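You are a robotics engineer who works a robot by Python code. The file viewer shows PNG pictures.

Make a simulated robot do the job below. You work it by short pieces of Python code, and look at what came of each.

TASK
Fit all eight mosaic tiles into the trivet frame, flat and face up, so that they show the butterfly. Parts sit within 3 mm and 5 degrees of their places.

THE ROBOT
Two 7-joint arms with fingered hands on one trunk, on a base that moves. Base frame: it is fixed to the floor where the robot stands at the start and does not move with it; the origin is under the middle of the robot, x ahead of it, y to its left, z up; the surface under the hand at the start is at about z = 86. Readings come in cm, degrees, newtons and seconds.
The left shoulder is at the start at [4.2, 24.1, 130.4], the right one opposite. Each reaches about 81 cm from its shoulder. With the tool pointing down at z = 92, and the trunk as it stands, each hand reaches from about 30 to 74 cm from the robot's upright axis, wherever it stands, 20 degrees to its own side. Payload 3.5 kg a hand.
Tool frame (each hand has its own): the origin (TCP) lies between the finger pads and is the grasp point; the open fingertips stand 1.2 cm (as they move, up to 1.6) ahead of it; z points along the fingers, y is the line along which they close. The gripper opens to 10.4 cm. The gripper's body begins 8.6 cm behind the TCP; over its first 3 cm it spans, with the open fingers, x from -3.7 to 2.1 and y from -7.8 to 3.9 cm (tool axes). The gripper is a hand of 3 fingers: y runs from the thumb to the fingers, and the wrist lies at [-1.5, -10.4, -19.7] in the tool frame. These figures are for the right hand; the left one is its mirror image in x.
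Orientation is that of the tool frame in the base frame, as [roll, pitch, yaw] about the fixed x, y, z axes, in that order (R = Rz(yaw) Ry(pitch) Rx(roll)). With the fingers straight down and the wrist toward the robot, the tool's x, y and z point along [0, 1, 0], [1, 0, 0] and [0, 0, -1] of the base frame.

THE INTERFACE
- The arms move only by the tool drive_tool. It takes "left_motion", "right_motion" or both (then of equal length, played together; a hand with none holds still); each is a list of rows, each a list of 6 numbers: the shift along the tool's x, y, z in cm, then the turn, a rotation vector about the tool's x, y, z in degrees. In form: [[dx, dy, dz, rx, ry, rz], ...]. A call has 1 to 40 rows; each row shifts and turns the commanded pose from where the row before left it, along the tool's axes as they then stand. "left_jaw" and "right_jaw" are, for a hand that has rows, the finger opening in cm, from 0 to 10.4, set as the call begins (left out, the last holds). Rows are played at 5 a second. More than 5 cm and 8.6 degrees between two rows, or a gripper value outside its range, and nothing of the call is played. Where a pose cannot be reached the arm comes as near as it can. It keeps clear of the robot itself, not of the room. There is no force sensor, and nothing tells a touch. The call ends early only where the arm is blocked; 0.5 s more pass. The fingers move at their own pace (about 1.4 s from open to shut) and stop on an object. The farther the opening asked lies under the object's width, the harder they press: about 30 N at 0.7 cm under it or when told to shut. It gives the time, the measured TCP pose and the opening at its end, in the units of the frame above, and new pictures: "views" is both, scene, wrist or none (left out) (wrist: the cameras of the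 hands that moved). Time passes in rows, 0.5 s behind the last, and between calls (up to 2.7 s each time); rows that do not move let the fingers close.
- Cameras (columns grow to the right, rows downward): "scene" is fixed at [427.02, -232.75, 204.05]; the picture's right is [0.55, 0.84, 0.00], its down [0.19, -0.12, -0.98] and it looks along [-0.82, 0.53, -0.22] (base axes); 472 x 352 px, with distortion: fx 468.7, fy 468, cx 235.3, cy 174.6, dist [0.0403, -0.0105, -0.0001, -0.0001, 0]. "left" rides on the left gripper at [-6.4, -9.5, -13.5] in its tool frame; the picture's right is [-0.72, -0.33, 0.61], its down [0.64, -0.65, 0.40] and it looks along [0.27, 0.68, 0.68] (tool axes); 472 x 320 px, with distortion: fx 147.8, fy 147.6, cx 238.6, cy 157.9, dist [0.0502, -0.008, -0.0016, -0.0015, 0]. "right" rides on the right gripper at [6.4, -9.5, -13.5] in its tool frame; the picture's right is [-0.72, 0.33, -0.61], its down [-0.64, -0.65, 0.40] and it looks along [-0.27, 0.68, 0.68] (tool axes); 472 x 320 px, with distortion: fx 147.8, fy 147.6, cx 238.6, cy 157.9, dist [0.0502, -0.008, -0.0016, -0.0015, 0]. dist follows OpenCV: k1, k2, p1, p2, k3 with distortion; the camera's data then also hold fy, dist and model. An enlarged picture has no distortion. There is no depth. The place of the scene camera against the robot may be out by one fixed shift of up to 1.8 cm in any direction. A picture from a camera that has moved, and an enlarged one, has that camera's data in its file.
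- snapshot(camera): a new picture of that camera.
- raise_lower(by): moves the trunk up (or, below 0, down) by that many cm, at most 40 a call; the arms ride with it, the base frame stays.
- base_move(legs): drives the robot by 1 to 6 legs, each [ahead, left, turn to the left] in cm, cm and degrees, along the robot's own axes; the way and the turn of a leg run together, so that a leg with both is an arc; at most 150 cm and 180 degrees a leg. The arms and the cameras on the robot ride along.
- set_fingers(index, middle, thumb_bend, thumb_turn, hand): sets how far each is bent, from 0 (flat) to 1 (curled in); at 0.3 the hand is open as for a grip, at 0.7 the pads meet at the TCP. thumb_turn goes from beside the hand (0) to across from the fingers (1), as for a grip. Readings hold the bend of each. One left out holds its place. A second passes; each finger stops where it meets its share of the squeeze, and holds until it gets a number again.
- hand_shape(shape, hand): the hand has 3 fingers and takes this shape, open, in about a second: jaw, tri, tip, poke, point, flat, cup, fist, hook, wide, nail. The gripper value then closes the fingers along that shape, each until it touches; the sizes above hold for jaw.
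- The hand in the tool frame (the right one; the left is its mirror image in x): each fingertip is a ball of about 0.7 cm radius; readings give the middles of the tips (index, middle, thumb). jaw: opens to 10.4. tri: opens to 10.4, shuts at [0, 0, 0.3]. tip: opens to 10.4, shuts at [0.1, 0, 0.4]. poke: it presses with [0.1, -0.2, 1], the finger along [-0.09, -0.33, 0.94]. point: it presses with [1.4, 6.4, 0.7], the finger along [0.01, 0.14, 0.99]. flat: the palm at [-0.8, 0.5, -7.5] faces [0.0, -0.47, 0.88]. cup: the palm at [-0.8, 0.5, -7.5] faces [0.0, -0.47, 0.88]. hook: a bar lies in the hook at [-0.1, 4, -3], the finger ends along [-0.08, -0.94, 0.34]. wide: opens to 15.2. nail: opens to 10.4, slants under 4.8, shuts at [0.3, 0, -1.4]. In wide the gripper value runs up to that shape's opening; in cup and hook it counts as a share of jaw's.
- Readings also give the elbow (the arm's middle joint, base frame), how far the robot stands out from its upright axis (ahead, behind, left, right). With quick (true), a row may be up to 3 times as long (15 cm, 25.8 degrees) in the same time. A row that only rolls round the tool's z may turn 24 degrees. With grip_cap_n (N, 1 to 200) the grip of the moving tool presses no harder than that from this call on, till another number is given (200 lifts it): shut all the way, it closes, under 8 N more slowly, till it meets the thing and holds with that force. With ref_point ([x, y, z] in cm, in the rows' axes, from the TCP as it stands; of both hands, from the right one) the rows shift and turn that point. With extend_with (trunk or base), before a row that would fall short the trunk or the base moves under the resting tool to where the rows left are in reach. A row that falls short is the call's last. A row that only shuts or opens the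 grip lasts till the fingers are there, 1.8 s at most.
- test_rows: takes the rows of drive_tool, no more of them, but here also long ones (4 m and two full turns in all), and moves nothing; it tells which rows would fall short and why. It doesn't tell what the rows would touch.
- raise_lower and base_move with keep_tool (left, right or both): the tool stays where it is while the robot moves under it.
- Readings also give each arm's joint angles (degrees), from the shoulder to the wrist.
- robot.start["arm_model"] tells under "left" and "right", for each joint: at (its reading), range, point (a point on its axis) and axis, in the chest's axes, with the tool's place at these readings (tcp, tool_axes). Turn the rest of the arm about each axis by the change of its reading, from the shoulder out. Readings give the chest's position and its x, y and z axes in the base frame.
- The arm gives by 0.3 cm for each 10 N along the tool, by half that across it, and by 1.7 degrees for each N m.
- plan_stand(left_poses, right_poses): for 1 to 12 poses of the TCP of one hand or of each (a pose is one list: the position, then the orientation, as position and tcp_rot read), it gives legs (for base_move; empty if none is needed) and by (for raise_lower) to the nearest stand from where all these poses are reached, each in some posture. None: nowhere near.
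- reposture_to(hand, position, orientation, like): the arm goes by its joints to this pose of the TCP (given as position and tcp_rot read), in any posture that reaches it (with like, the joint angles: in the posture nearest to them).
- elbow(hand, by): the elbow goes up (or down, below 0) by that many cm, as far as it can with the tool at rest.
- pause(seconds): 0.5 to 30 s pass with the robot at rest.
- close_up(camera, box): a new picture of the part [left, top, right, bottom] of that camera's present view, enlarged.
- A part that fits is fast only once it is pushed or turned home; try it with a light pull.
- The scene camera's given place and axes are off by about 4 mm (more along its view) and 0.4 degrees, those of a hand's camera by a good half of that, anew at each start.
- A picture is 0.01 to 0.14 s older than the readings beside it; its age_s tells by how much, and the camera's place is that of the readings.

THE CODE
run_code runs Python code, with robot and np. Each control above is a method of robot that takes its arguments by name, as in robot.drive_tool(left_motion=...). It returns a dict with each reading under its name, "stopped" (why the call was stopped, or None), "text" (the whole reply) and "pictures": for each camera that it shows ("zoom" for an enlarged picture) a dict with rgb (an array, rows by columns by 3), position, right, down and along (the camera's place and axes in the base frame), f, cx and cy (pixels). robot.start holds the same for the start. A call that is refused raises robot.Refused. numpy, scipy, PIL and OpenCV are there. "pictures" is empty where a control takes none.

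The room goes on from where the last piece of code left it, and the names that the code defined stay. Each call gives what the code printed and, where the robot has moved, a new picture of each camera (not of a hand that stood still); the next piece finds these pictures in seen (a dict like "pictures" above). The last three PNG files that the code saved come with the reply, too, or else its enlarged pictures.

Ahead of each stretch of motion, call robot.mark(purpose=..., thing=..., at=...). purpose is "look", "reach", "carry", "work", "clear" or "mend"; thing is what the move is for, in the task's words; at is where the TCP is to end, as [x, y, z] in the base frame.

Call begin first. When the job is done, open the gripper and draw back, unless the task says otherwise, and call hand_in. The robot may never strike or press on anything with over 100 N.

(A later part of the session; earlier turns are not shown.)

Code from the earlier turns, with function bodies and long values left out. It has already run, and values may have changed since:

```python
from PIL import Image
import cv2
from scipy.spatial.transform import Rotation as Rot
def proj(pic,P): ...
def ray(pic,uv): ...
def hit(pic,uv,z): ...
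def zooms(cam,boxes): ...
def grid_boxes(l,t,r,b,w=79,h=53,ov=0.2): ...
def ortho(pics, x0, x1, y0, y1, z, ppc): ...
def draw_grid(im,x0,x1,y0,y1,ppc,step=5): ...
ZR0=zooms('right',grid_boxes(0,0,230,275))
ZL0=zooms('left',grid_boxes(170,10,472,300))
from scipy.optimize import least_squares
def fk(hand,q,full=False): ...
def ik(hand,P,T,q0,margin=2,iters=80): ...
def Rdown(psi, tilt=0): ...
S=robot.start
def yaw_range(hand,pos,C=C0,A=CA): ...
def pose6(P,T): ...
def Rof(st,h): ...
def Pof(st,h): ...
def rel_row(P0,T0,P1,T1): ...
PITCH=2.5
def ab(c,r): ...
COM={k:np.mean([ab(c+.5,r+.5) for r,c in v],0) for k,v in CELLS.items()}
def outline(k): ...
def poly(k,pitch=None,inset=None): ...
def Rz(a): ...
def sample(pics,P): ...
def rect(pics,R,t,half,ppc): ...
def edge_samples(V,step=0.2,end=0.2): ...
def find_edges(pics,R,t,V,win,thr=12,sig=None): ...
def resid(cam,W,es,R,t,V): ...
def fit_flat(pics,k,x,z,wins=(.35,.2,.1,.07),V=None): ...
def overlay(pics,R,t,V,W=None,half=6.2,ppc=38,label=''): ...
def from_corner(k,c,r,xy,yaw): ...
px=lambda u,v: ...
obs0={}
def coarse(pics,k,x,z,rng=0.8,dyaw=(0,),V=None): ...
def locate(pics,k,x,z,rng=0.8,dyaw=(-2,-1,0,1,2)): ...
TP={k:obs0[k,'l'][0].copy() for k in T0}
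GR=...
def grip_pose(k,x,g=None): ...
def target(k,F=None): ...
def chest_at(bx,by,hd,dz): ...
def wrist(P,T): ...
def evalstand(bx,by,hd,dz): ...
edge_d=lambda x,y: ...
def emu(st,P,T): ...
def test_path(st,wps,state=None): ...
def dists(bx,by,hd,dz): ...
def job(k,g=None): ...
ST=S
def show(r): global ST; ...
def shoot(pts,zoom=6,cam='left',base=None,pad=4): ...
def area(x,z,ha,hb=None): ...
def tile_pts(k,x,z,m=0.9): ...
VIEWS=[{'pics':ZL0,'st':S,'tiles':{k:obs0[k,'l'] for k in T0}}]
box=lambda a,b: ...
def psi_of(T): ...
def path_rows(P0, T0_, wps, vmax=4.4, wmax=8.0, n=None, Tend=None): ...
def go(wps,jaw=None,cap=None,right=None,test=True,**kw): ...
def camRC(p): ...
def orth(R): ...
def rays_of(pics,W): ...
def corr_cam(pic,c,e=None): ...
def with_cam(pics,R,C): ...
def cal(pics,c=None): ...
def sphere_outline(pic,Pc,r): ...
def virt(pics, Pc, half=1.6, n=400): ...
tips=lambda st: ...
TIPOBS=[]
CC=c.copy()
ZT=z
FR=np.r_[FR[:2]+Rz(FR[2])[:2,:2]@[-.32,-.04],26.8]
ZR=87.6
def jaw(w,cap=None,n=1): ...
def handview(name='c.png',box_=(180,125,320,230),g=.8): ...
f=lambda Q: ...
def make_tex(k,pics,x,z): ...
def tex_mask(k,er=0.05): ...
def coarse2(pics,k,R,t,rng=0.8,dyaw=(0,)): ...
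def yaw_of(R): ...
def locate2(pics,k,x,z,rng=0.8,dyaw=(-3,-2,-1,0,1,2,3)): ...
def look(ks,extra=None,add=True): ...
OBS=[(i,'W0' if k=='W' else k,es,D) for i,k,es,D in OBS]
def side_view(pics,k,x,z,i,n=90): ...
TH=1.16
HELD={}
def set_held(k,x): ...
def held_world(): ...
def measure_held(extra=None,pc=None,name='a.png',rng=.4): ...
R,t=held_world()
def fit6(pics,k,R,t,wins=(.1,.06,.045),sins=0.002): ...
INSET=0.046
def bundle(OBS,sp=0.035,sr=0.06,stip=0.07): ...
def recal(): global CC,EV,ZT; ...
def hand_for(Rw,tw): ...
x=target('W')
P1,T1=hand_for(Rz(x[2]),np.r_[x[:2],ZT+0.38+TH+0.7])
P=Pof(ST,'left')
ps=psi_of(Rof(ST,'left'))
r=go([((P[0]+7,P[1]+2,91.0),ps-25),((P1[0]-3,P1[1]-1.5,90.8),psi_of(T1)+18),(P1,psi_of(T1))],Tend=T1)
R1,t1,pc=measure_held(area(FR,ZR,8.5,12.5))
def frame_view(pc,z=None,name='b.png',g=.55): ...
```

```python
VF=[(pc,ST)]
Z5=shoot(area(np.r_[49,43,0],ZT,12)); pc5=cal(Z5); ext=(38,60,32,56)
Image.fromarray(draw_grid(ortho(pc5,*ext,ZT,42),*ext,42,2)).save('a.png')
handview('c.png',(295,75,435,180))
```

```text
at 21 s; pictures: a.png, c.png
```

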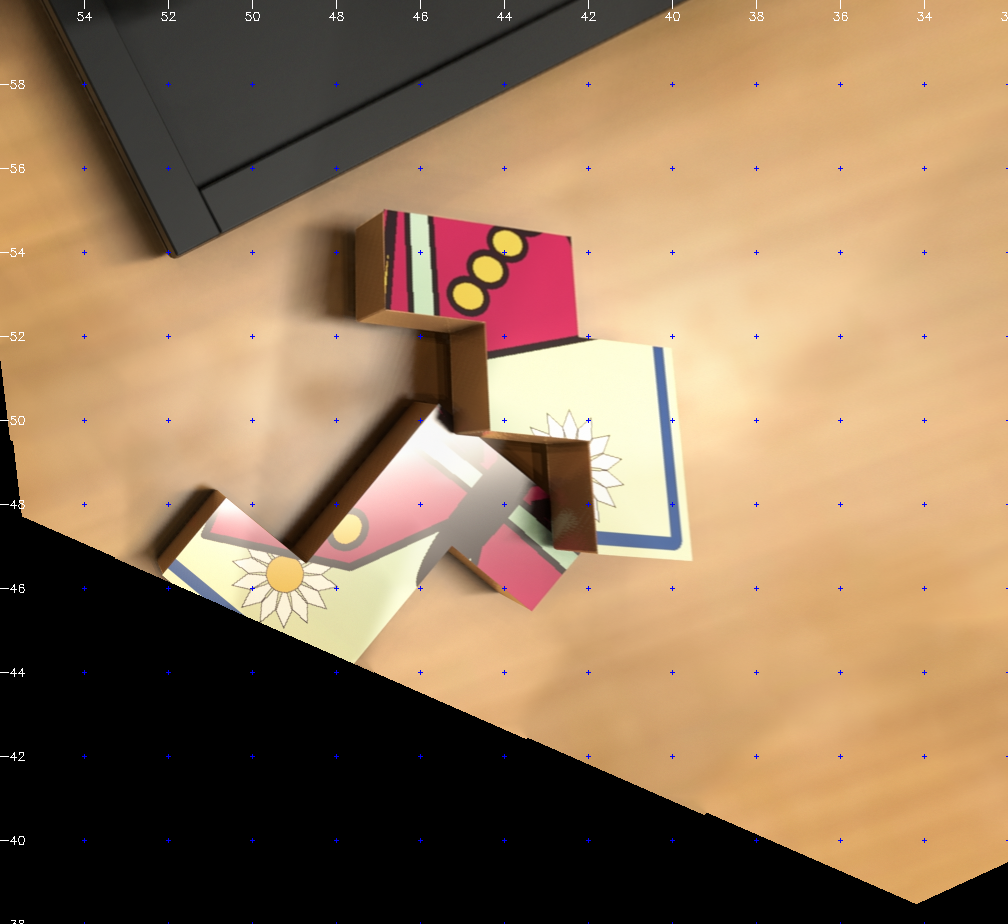

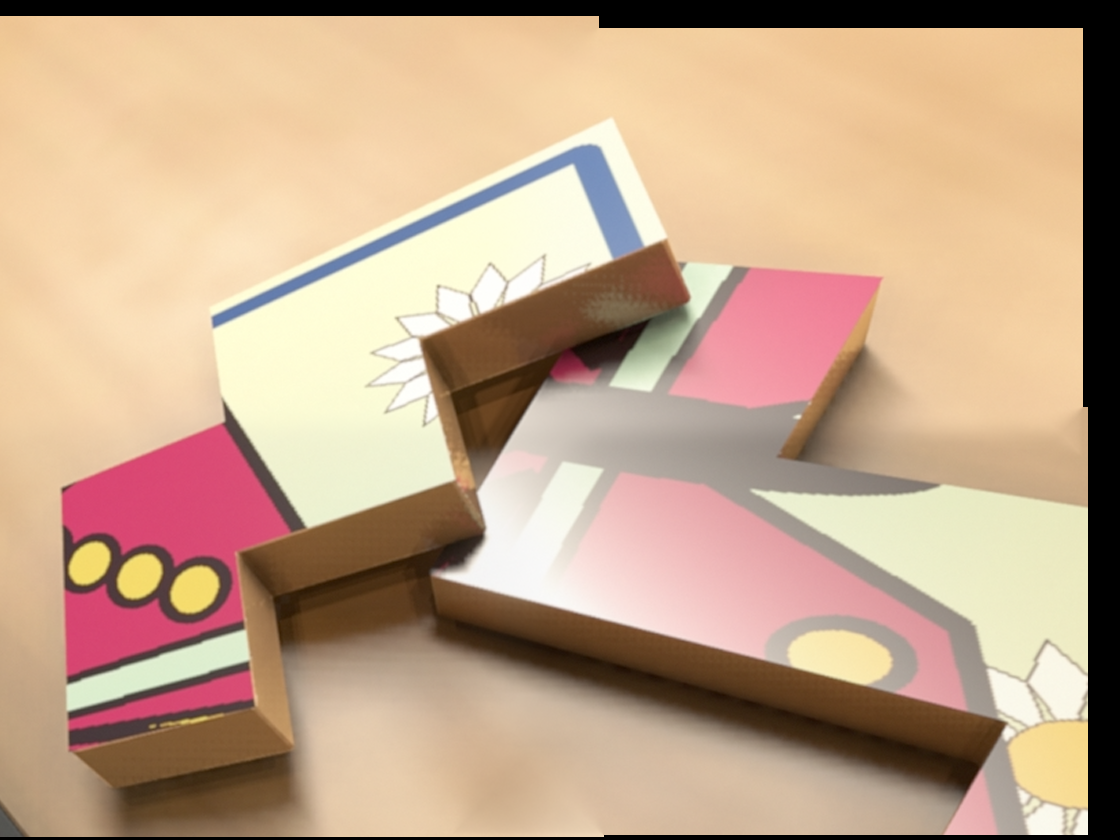

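```python
cr=[((3,2),(385,210)),((3,4),(570,237)),((2,2),(388,309)),((2,3),(485,322)),((1,3),(489,432)),((1,4),(589,441)),((0,4),(597,553)),((0,5),(692,560)),((2,5),(671,348))]
V=poly('W'); M=np.array([np.r_[V[np.argmin(np.linalg.norm(V-(ab(*a)-COM['W'])*2.5,axis=1))],0] for a,b in cr])
Wp=np.array([[60-b[1]/42,56-b[0]/42,ZT] for a,b in cr]); C=pc5[0]['position']; D=(Wp-C)/np.linalg.norm(Wp-C,axis=1)[:,None]
f=lambda y: np.cross(M@Rot.from_rotvec(y[:3]).as_matrix().T+y[3:]-C,D).ravel()
r=least_squares(f,np.r_[0,0.2,np.radians(85),51,43,88]); print(np.abs(r.fun).max())
RW,tW,es,W,res,sd,ins=fit6(pc5,'W',Rot.from_rotvec(r.x[:3]).as_matrix(),r.x[3:])
print(tW.round(2),yaw_of(RW).round(1),'normal',RW[:,2].round(3),'tilt',np.degrees(np.arccos(RW[2,2])).round(1),res,sd.round(3))
print('bottom corners',(tW+np.c_[V,np.full(len(V),-TH)]@RW.T).round(2))
xz,esz,Wz,fz,sc=locate2(pc5,'Z',TP['Z'],ZT); print('Z',xz.round(2),(xz-TP['Z']).round(2),sc)
Image.fromarray(np.hstack([overlay(pc5,RW,tW,poly('W'),W,ppc=45),overlay(pc5,Rz(xz[2]),np.r_[xz[:2],ZT],poly('Z'),Wz,ppc=45)])).save('a.png')
```

```text
0.03935326702827613
[51.35 43.18 87.74] 83.8 normal [ 0.188 -0.146  0.971] tilt 13.8 0.005083489354881565 [0.081 0.1   0.062 0.002 0.01  0.014 0.002]
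bottom corners [[49.39 42.7  86.86]
 [46.95 42.9  87.36]
 [46.69 40.53 87.05]
 [51.48 40.14 86.07]
 [51.75 42.6  86.39]
 [54.19 42.41 85.88]
 [54.71 47.24 86.51]
 [52.36 47.44 87.  ]
 [52.1  44.97 86.68]
 [49.65 45.17 87.18]]
Z [ 46.78  46.99 -39.7 ] [ 0.07  0.16 -0.09] 0.42603964
at 21 s; pictures: a.png
```

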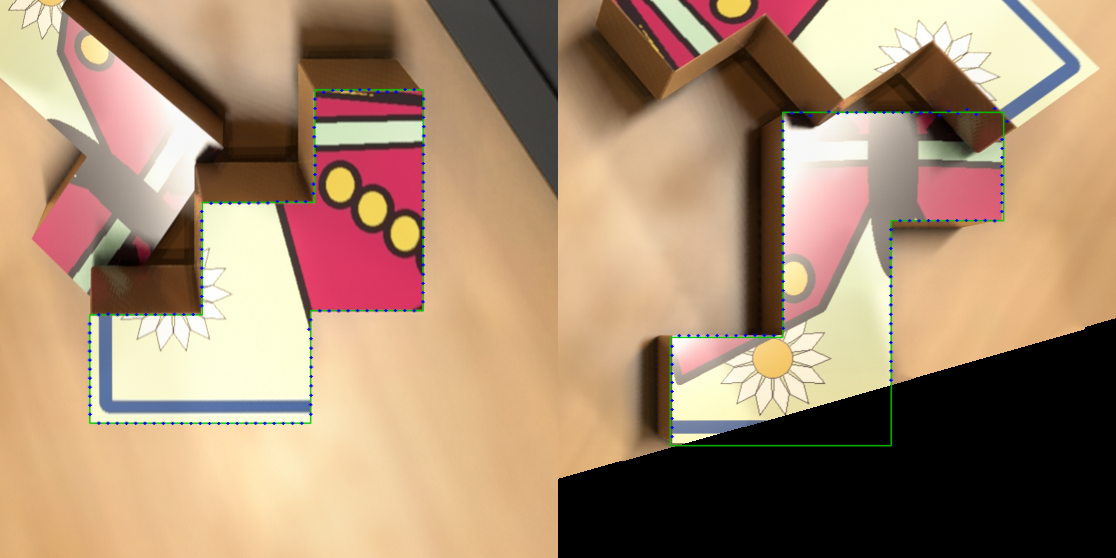

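```python
def tool_on(k,R,t,depth,g=None):
    # tool pose for a grip on a tile with top-face pose R,t; depth = TCP above the top face
    (c,r),h,w=g or GR[k]
    return t+R@np.r_[(ab(c,r)-COM[k])*PITCH,depth], R@Rdown(h)
tW2=tW+[0,0,.12]
P1,T1=tool_on('W',RW,tW2,2.6); print(P1,psi_of(T1))
robot.mark(purpose='mend',thing='mosaic tile (W-shaped) that fell on the way',at=[float(v) for v in tool_on('W',RW,tW2,.15)[0]])
P=Pof(ST,'left')
r=go([((P[0]-3,P[1]-2,91.3),-45),(P1,psi_of(T1))],Tend=T1,jaw=6.2)
HELD.update(k='W',R=Rof(ST,'left').T@RW,t=Rof(ST,'left').T@(tW2-Pof(ST,'left')))
RW,tW,pc=measure_held(area(FR,ZR,8.5,12.5)); VF.append((pc,ST))
print((tW+np.c_[V,np.full(len(V),-TH)]@RW.T)[:,2].round(2))
frame_view(pc); handview()
```

```text
[52.62781556 43.23675461 90.30295534] -4.637292501272156
10 rows t 23.1 stopped None | L [52.48, 43.17, 90.2] [-168.0, -7.1, 83.7] w 6.03 tips [[-0.64, 3.87, 0.4], [1.02, 3.82, 0.41], [0.01, -3.82, 0.32]] 
  q [-42.1, 46.8, 18.9, 118.0, 25.8, -61.9, 38.7] elbow [24.1, 58.04, 119.4] base [7.94, 13.2, -30.4]
held W t [51.442 43.178 88.049] yaw 83.93 normal deg [11.12 -9.25] | slip (tool) [ 0.027  0.047 -0.197] [ 0.48 -0.84  0.26] | res 0.0032 sd [0.158 0.133 0.043 0.008 0.01  0.024] score 0.79
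[87.17 87.69 87.34 86.32 86.68 86.16 86.86 87.36 87.01 87.53]
at 23 s; pictures: scene, left, a.png, b.png, c.png
```

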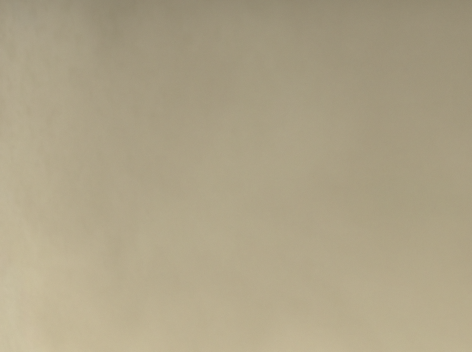

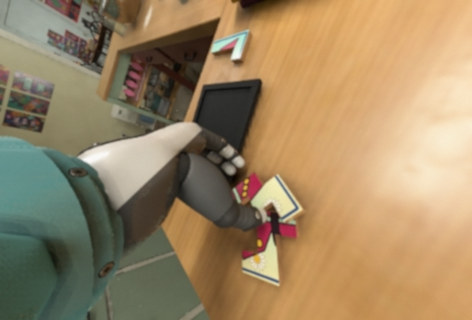

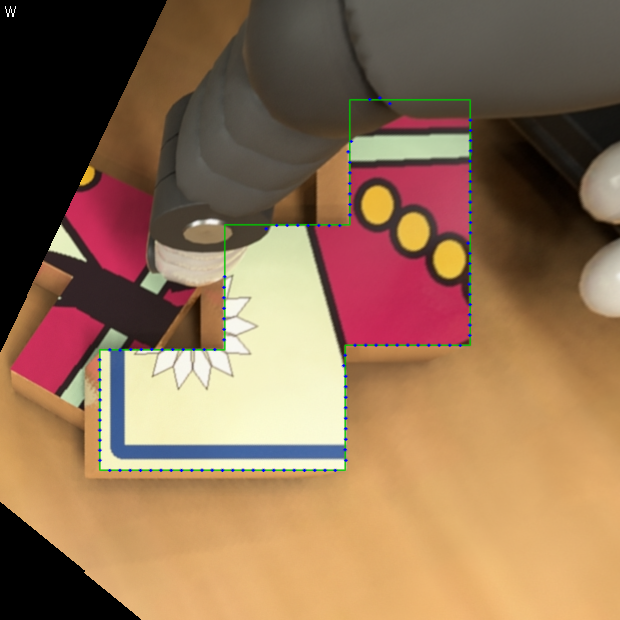

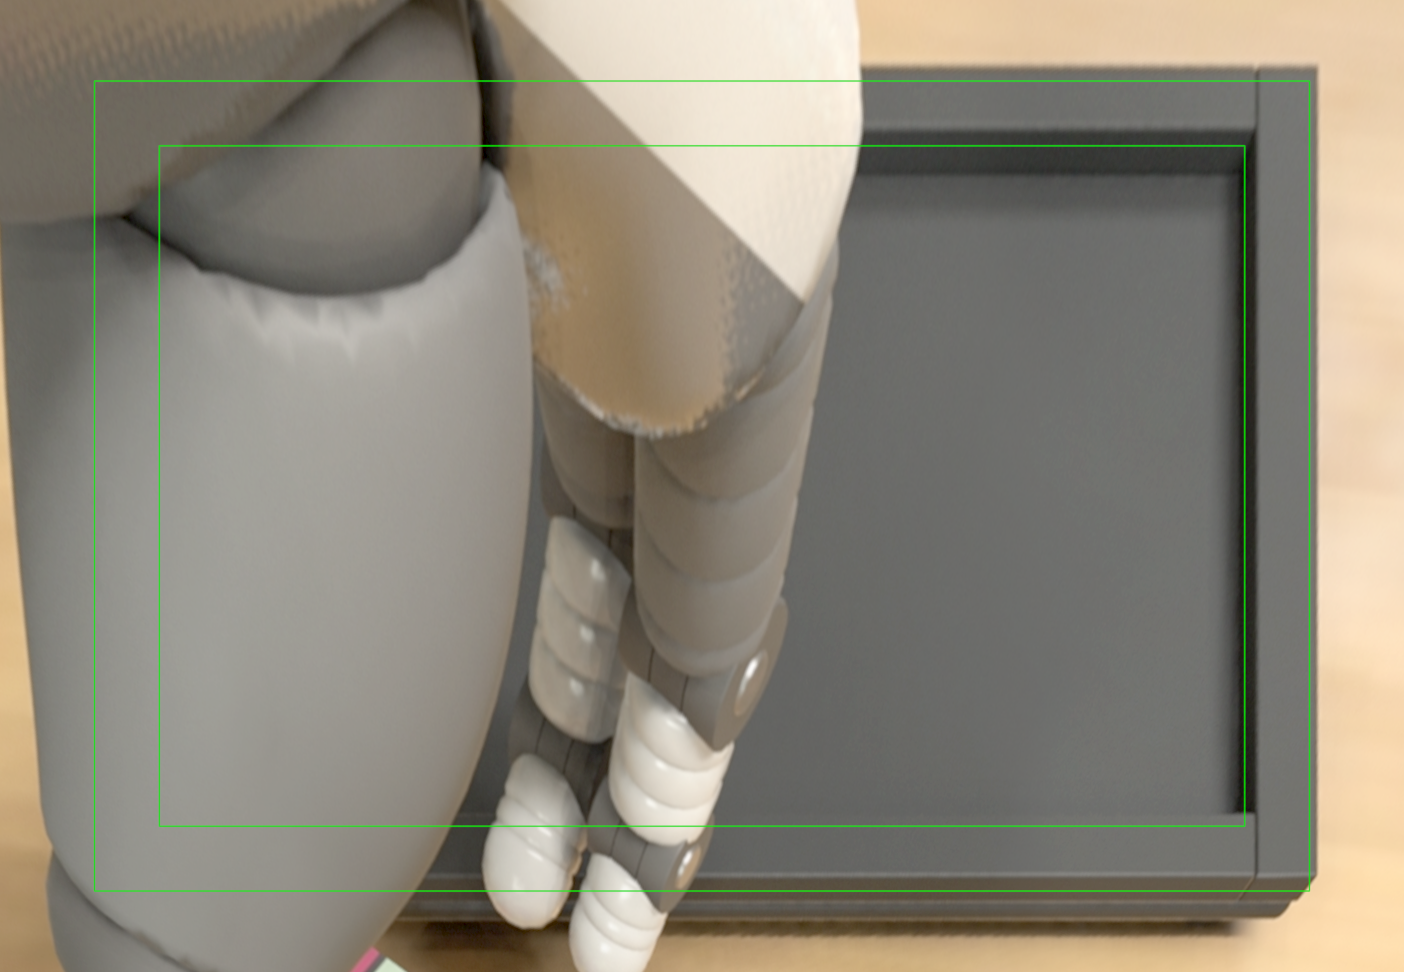

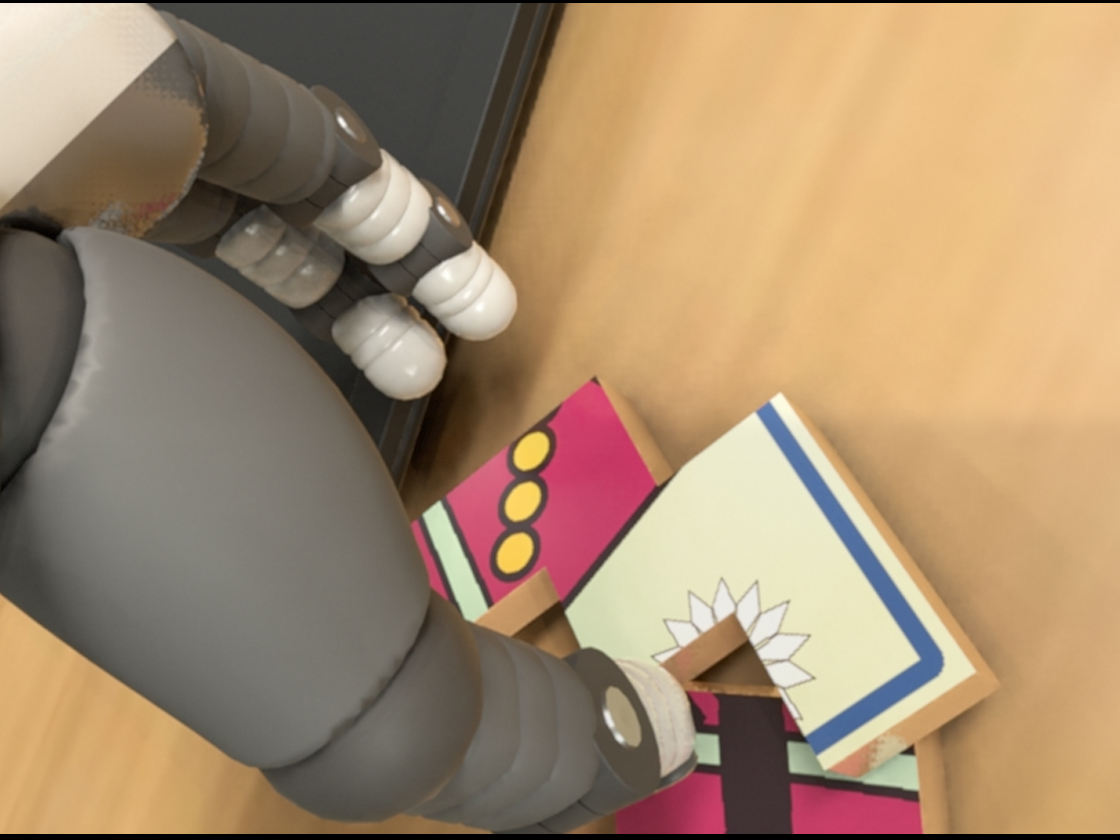

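```python
P1,T1=tool_on('W',RW,tW,0.16)
print((P1+np.array(ST['left_fingertips'])@T1.T).round(2))
r=go([(P1,psi_of(T1))],Tend=T1,vmax=1.2)
HELD.update(k='W',R=Rof(ST,'left').T@RW,t=Rof(ST,'left').T@(tW-Pof(ST,'left')))
R1,t1,pc=measure_held()
def tips_on_tile():
    R,t=held_world(); print('  tips in tile frame',((tips(ST)-t)@R).round(2).tolist())
tips_on_tile()
if np.linalg.norm(t1-tW)<.35:
    jaw(0,15); measure_held(); tips_on_tile()
handview()
```

```text
[[55.89 42.74 86.84]
 [56.01 44.38 87.07]
 [48.47 43.93 88.61]]
4 rows t 24.2 stopped None | L [52.58, 43.51, 88.42] [-168.5, -8.5, 83.7] w 5.98 tips [[-0.64, 3.87, 0.4], [1.14, 3.71, 0.31], [0.01, -3.82, 0.32]] 
  q [-40.3, 45.3, 15.8, 115.1, 22.2, -59.8, 38.6] elbow [24.19, 57.37, 118.67] base [7.94, 13.2, -30.4]
held W t [51.229 43.119 87.913] yaw 83.88 normal deg [10.93 -8.96] | slip (tool) [-0.101 -0.177  0.161] [-0.23  0.27 -0.11] | res 0.003 sd [0.15  0.124 0.046 0.008 0.01  0.021] score 0.67
  tips in tile frame [[-0.04, -5.06, 0.31], [1.74, -4.9, 0.42], [0.62, 2.63, 0.34]]
t 25.3 stopped None | L [52.4, 43.76, 88.14] [-167.9, -8.2, 83.8] w 4.48 tips [[-0.54, 2.6, 0.4], [1.09, 2.61, 0.42], [0.03, -3.59, 0.31]] 
  q [-40.0, 45.3, 15.4, 114.6, 22.6, -59.9, 38.5] elbow [23.98, 57.38, 118.13] base [7.94, 13.2, -30.4]
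held W t [51.055 42.948 87.986] yaw 87.76 normal deg [11.42 -8.78] | slip (tool) [-0.359 -0.029 -0.394] [-0.14 -0.09  3.84] | res 0.0029 sd [0.162 0.131 0.052 0.008 0.01  0.021] score 0.47
  tips in tile frame [[0.16, -3.84, -0.1], [1.79, -3.96, -0.1], [1.15, 2.3, -0.04]]
at 25 s; pictures: scene, left, a.png, c.png
```

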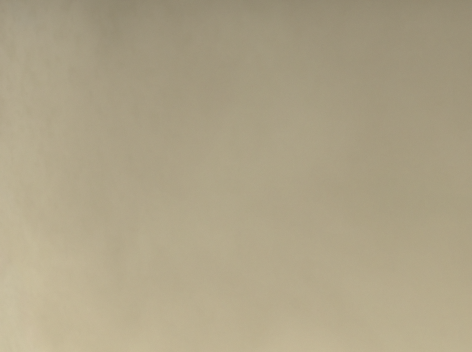

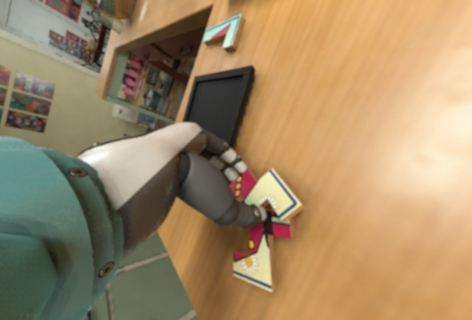

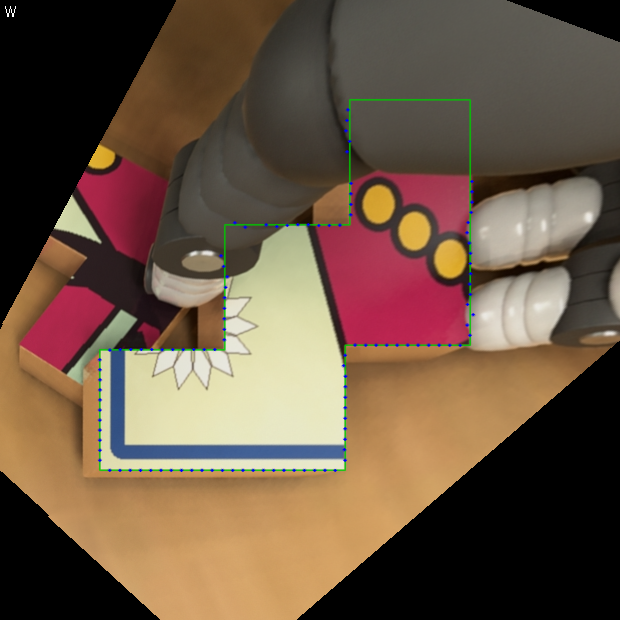

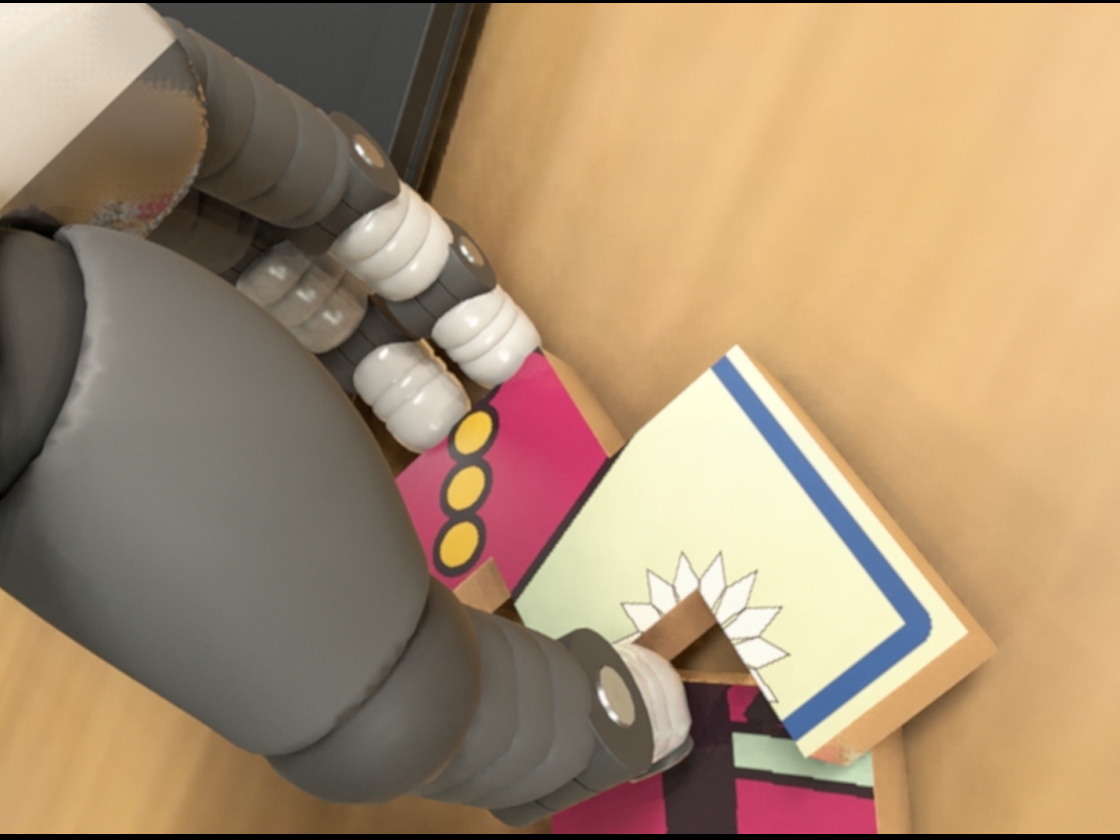

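```python
b,pb=grip_pose('W',target('W'))
robot.mark(purpose='carry',thing='mosaic tile (W-shaped, lower left corner)',at=[float(b[0]),float(b[1]),88.5])
R1,t1=held_world()
P1,T1=hand_for(Rz(yaw_of(R1)-8),t1+[0.5,0.5,2.2])
P=Pof(ST,'left')
r=go([(P+[0.1,0,1.2],psi_of(Rof(ST,'left'))-1),(P1,psi_of(T1))],Tend=T1,vmax=0.8)
R1,t1,pc=measure_held(area(FR,ZR,8.5,12.5)); tips_on_tile(); frame_view(pc); handview()
```

```text
5 rows t 26.7 stopped None | L [53.04, 44.02, 90.6] [179.8, -0.6, 76.4] w 4.07 tips [[-0.54, 2.6, 0.4], [1.15, 2.52, 0.33], [0.06, -3.31, 0.32]] 
  q [-54.6, 44.1, 25.6, 116.1, 28.8, -35.1, 31.3] elbow [20.41, 59.37, 121.92] base [7.94, 13.2, -30.4]
held W t [51.795 43.53  90.222] yaw 80.0 normal deg [-1.75 -0.34] | slip (tool) [0.191 0.122 0.087] [-1.76 -0.52 -0.31] | res 0.003 sd [0.172 0.158 0.052 0.013 0.005 0.021] score 0.65
  tips in tile frame [[0.0, -3.7, -0.13], [1.69, -3.73, -0.06], [0.97, 2.16, 0.1]]
at 27 s; pictures: scene, left, a.png, b.png, c.png
```

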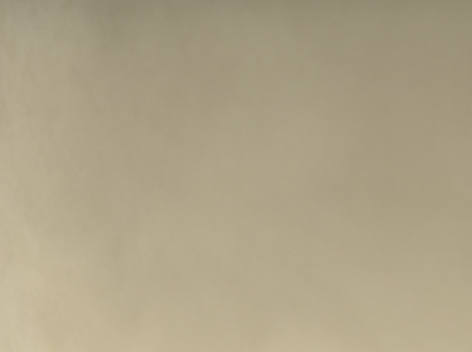

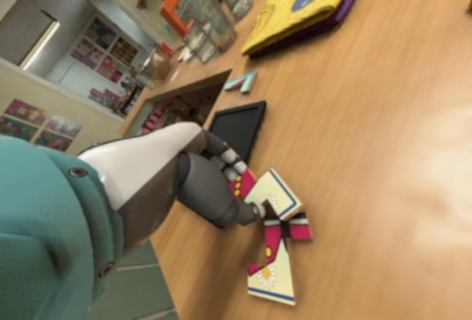

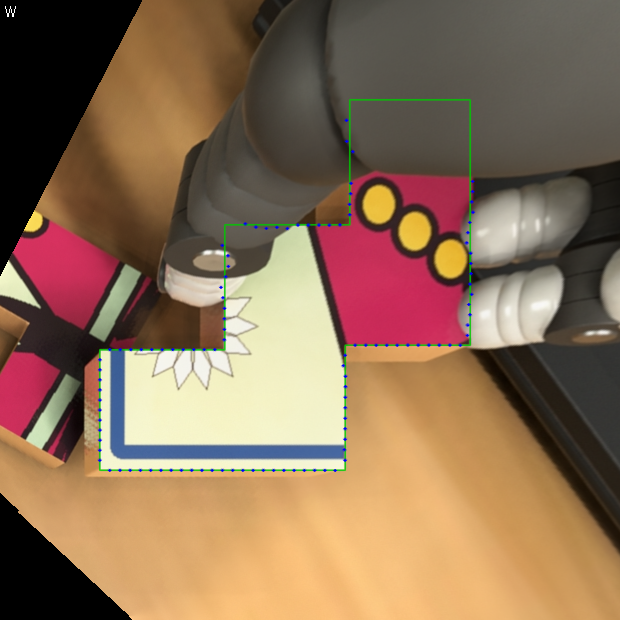

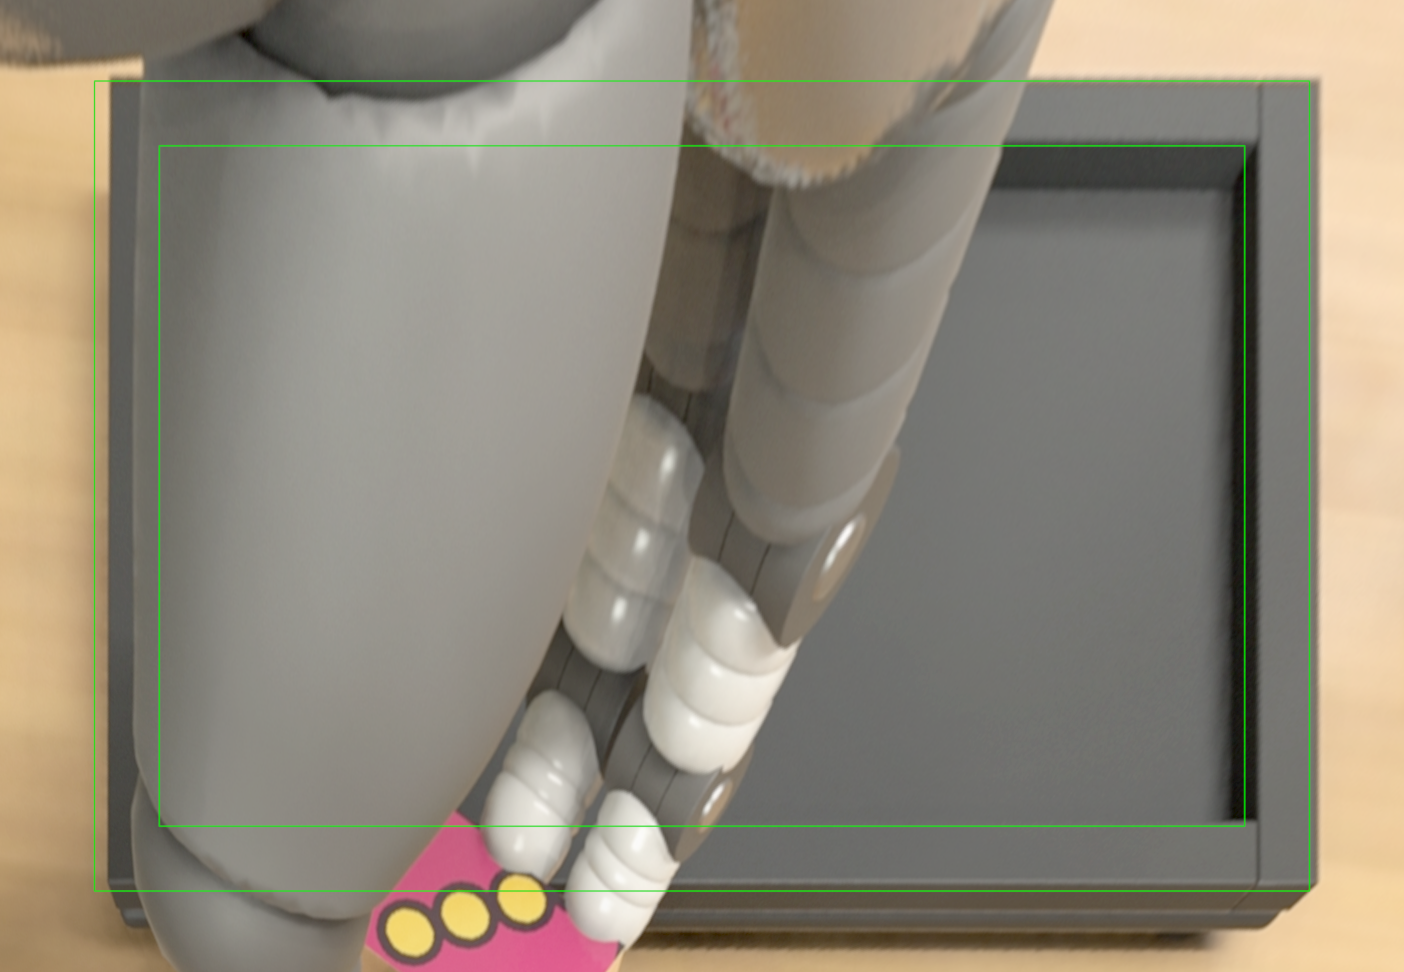

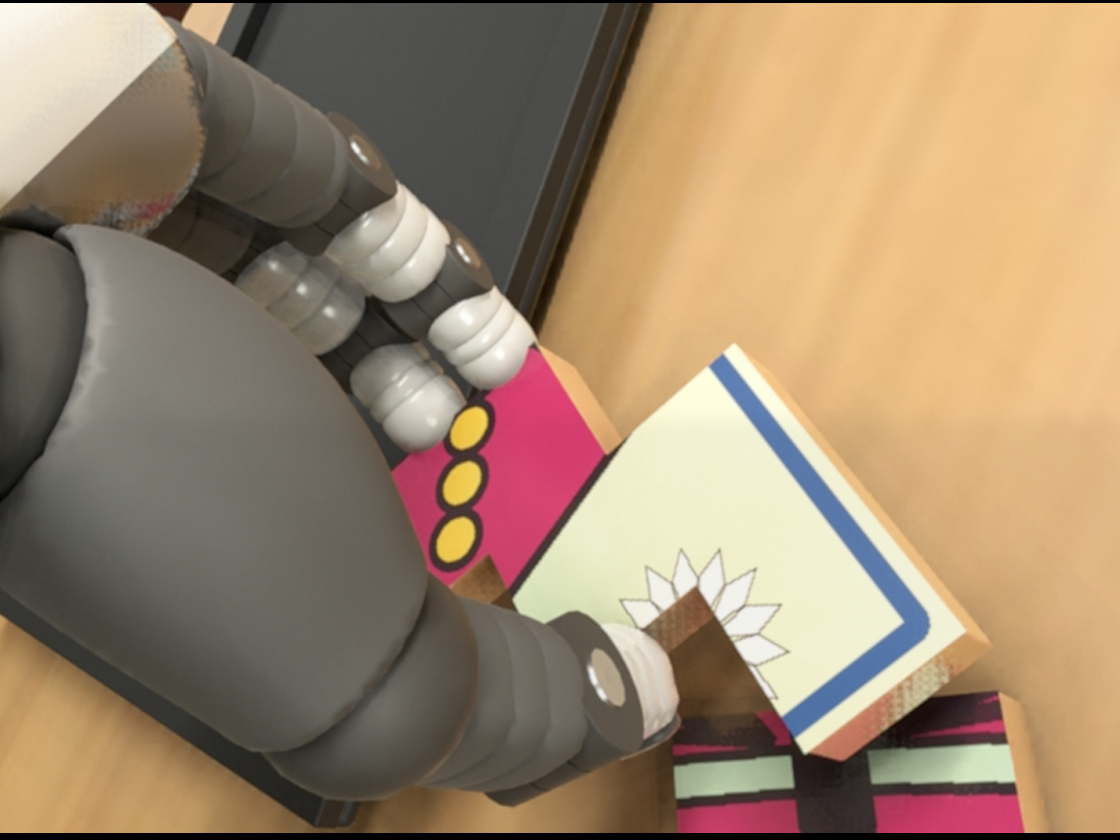

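```python
VF.append((pc,ST))
FR=np.r_[FR[:2]+Rz(FR[2])[:2,:2]@[0.02,-0.12],FR[2]]
x=target('W'); off=Rz(x[2])@[0.15,-0.15,0]
P1,T1=hand_for(Rz(x[2]),np.r_[x[:2],ZR+TH+0.55]+off)
r=go([(P1+[-1.5,-.8,0.5],psi_of(T1)+9),(P1,psi_of(T1))],Tend=T1,vmax=3,wmax=7)
R1,t1,pc=measure_held(area(FR,ZR,8.5,12.5)); tips_on_tile(); frame_view(pc); handview()
```

```text
10 rows t 29.2 stopped None | L [61.63, 48.08, 89.55] [-178.6, 0.3, 22.7] w 0.0 tips [[-0.55, 0.62, 0.5], [1.11, 0.54, 0.41], [-0.04, -0.68, 0.23]] 
  q [-23.0, 64.6, 7.0, 68.5, 114.6, -52.9, -83.8] elbow [34.88, 57.5, 122.8] base [7.94, 13.2, -30.4]
held W t [59.762 49.113 89.544] yaw 23.83 normal deg [4.09 4.06] | slip (tool) [-0.551 -0.577 -0.312] [-1.93  5.28 -2.36] | res 0.0207 sd [0.394 0.429 0.168 0.03  0.026 0.063] score 0.05
  tips in tile frame [[0.77, -2.28, -0.52], [2.42, -2.24, -0.28], [1.28, -1.01, -0.12]]
at 29 s; pictures: scene, left, a.png, b.png, c.png
```

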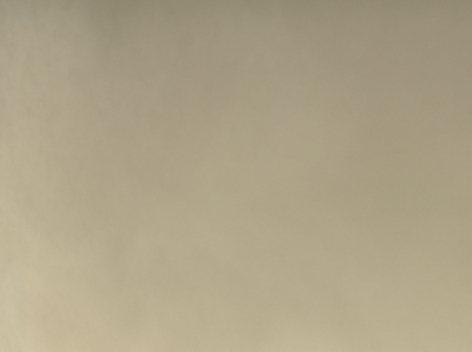

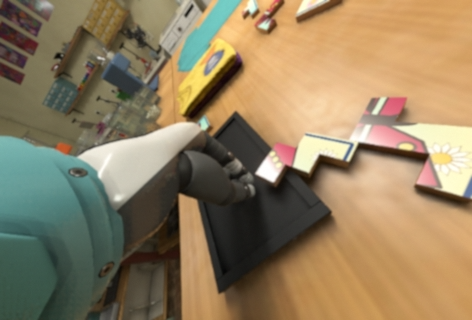

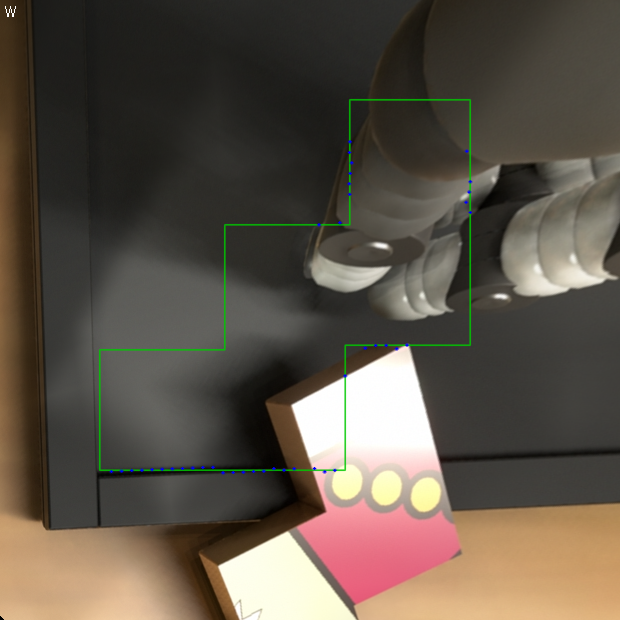

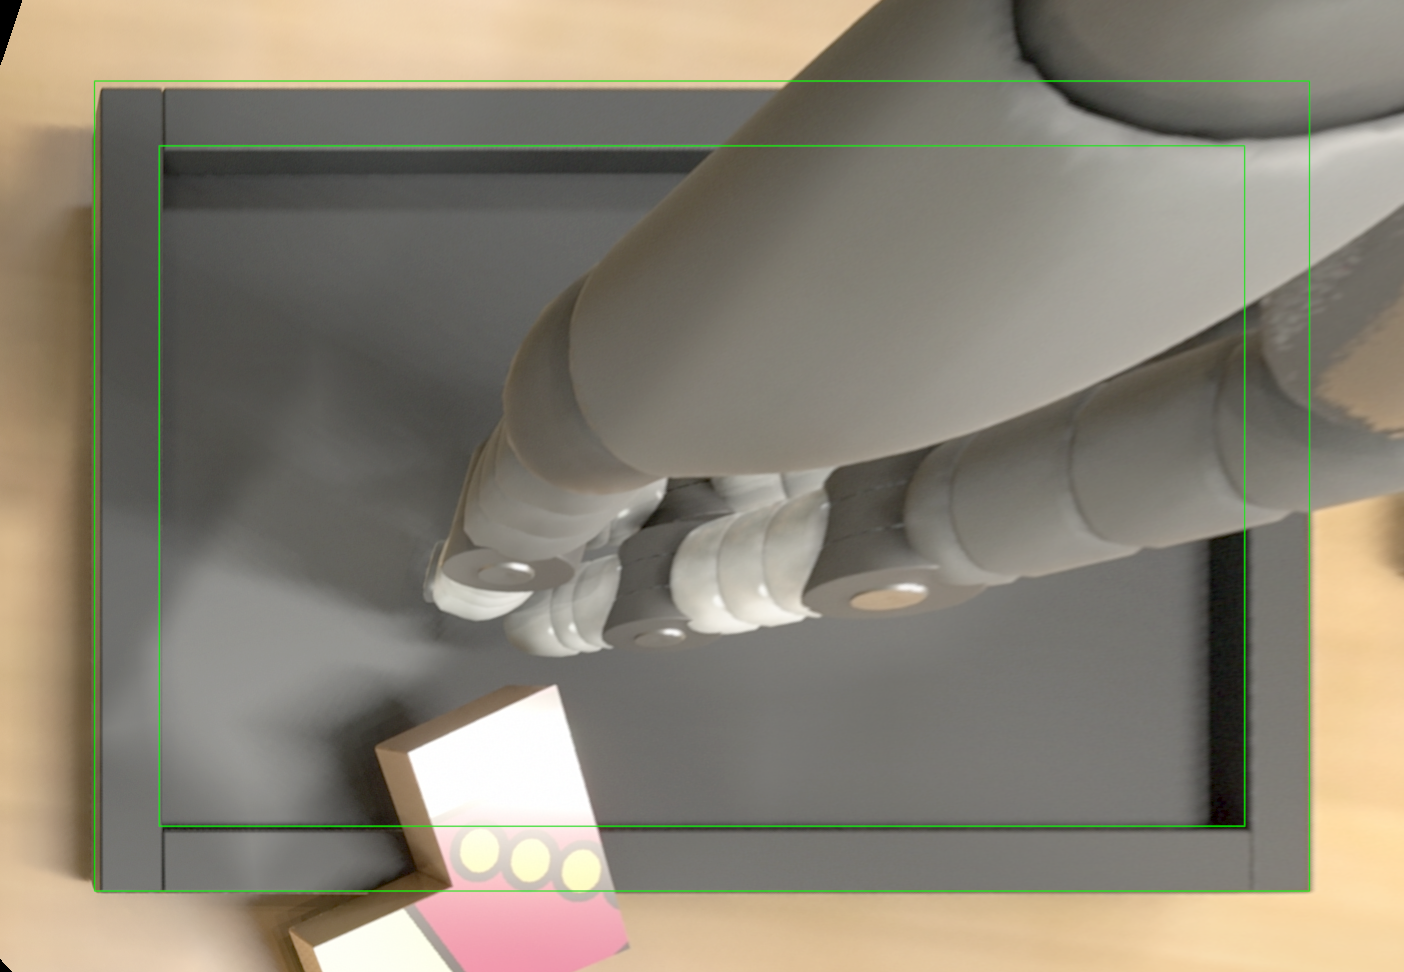

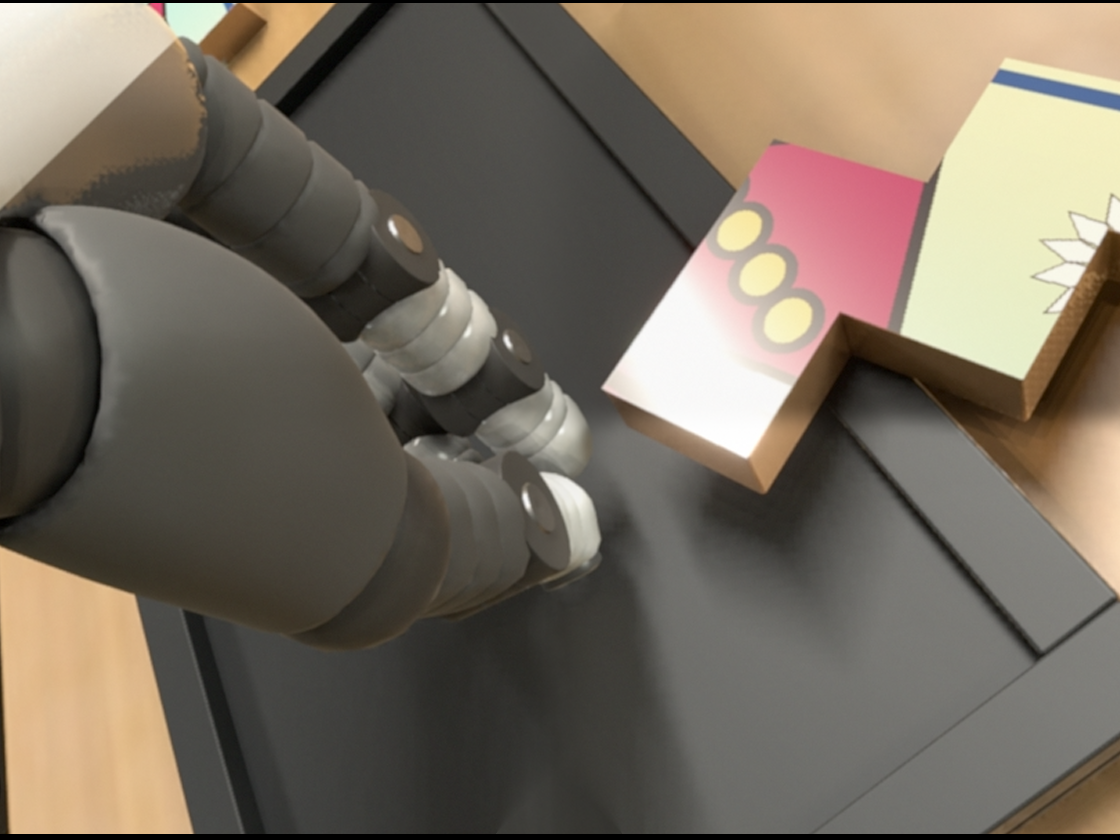

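```python
VF.append((pc,ST))
# right camera: where do its fingertips appear, and where does it sit given the tiles as the left camera placed them?
tr=Pof(S,'right')+np.array(S['right_fingertips'])@Rof(S,'right').T
trn=Pof(ST,'right')+np.array(ST['right_fingertips'])@Rof(ST,'right').T
Zr=shoot(np.vstack([t+np.random.uniform(-1.3,1.3,(200,3)) for t in trn]),cam='right')
ob=[(k,obs0[k,'r'][1],rays_of(ZR0,obs0[k,'r'][2])) for k in 'VPYNL']
def f(c):
    R,C=corr_cam(ZR0[0],c); return np.concatenate([resid(C,C+D@R.T,es,Rz(TP[k][2]),np.r_[TP[k][:2],ZT],poly(k,inset=.032)) for k,es,D in ob])
cr_=least_squares(f,np.zeros(6),loss='soft_l1',f_scale=.01).x
Rr,_=camRC(ZR0[0]); print('right cam correction',cr_.round(3),'world',(Rr@cr_[3:]).round(2))
Rl,_=camRC(ZL0[0]); print('left cam correction',CC.round(3),'world',(Rl@CC[3:]).round(2))
ims=[]
for pics in (Zr,cal(Zr,cr_)):
    row=[]
    for t in trn:
        im=virt(pics,t).copy(); im=(255*(im/255.)**.7).astype(np.uint8)
        cv2.circle(im,(200,200),int(.7*125),(0,255,0),1,cv2.LINE_AA); cv2.drawMarker(im,(200,200),(0,255,0)); row.append(im)
    ims.append(np.hstack(row))
Image.fromarray(np.vstack(ims)).save('a.png')
Z6=shoot(area(np.r_[53,45,0],ZT,12)); pc6=cal(Z6); ext=(42,64,36,56)
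Image.fromarray(draw_grid(ortho(pc6,*ext,88.0,42),*ext,42,2)).save('b.png')
```

```text
right cam correction [ 0.076  0.226 -0.224 -0.028  0.086 -0.697] world [-0.54  0.15  0.42]
left cam correction [-0.281  0.005 -0.065 -0.051 -0.009 -0.397] world [-0.25 -0.08  0.3 ]
at 29 s; pictures: a.png, b.png
```

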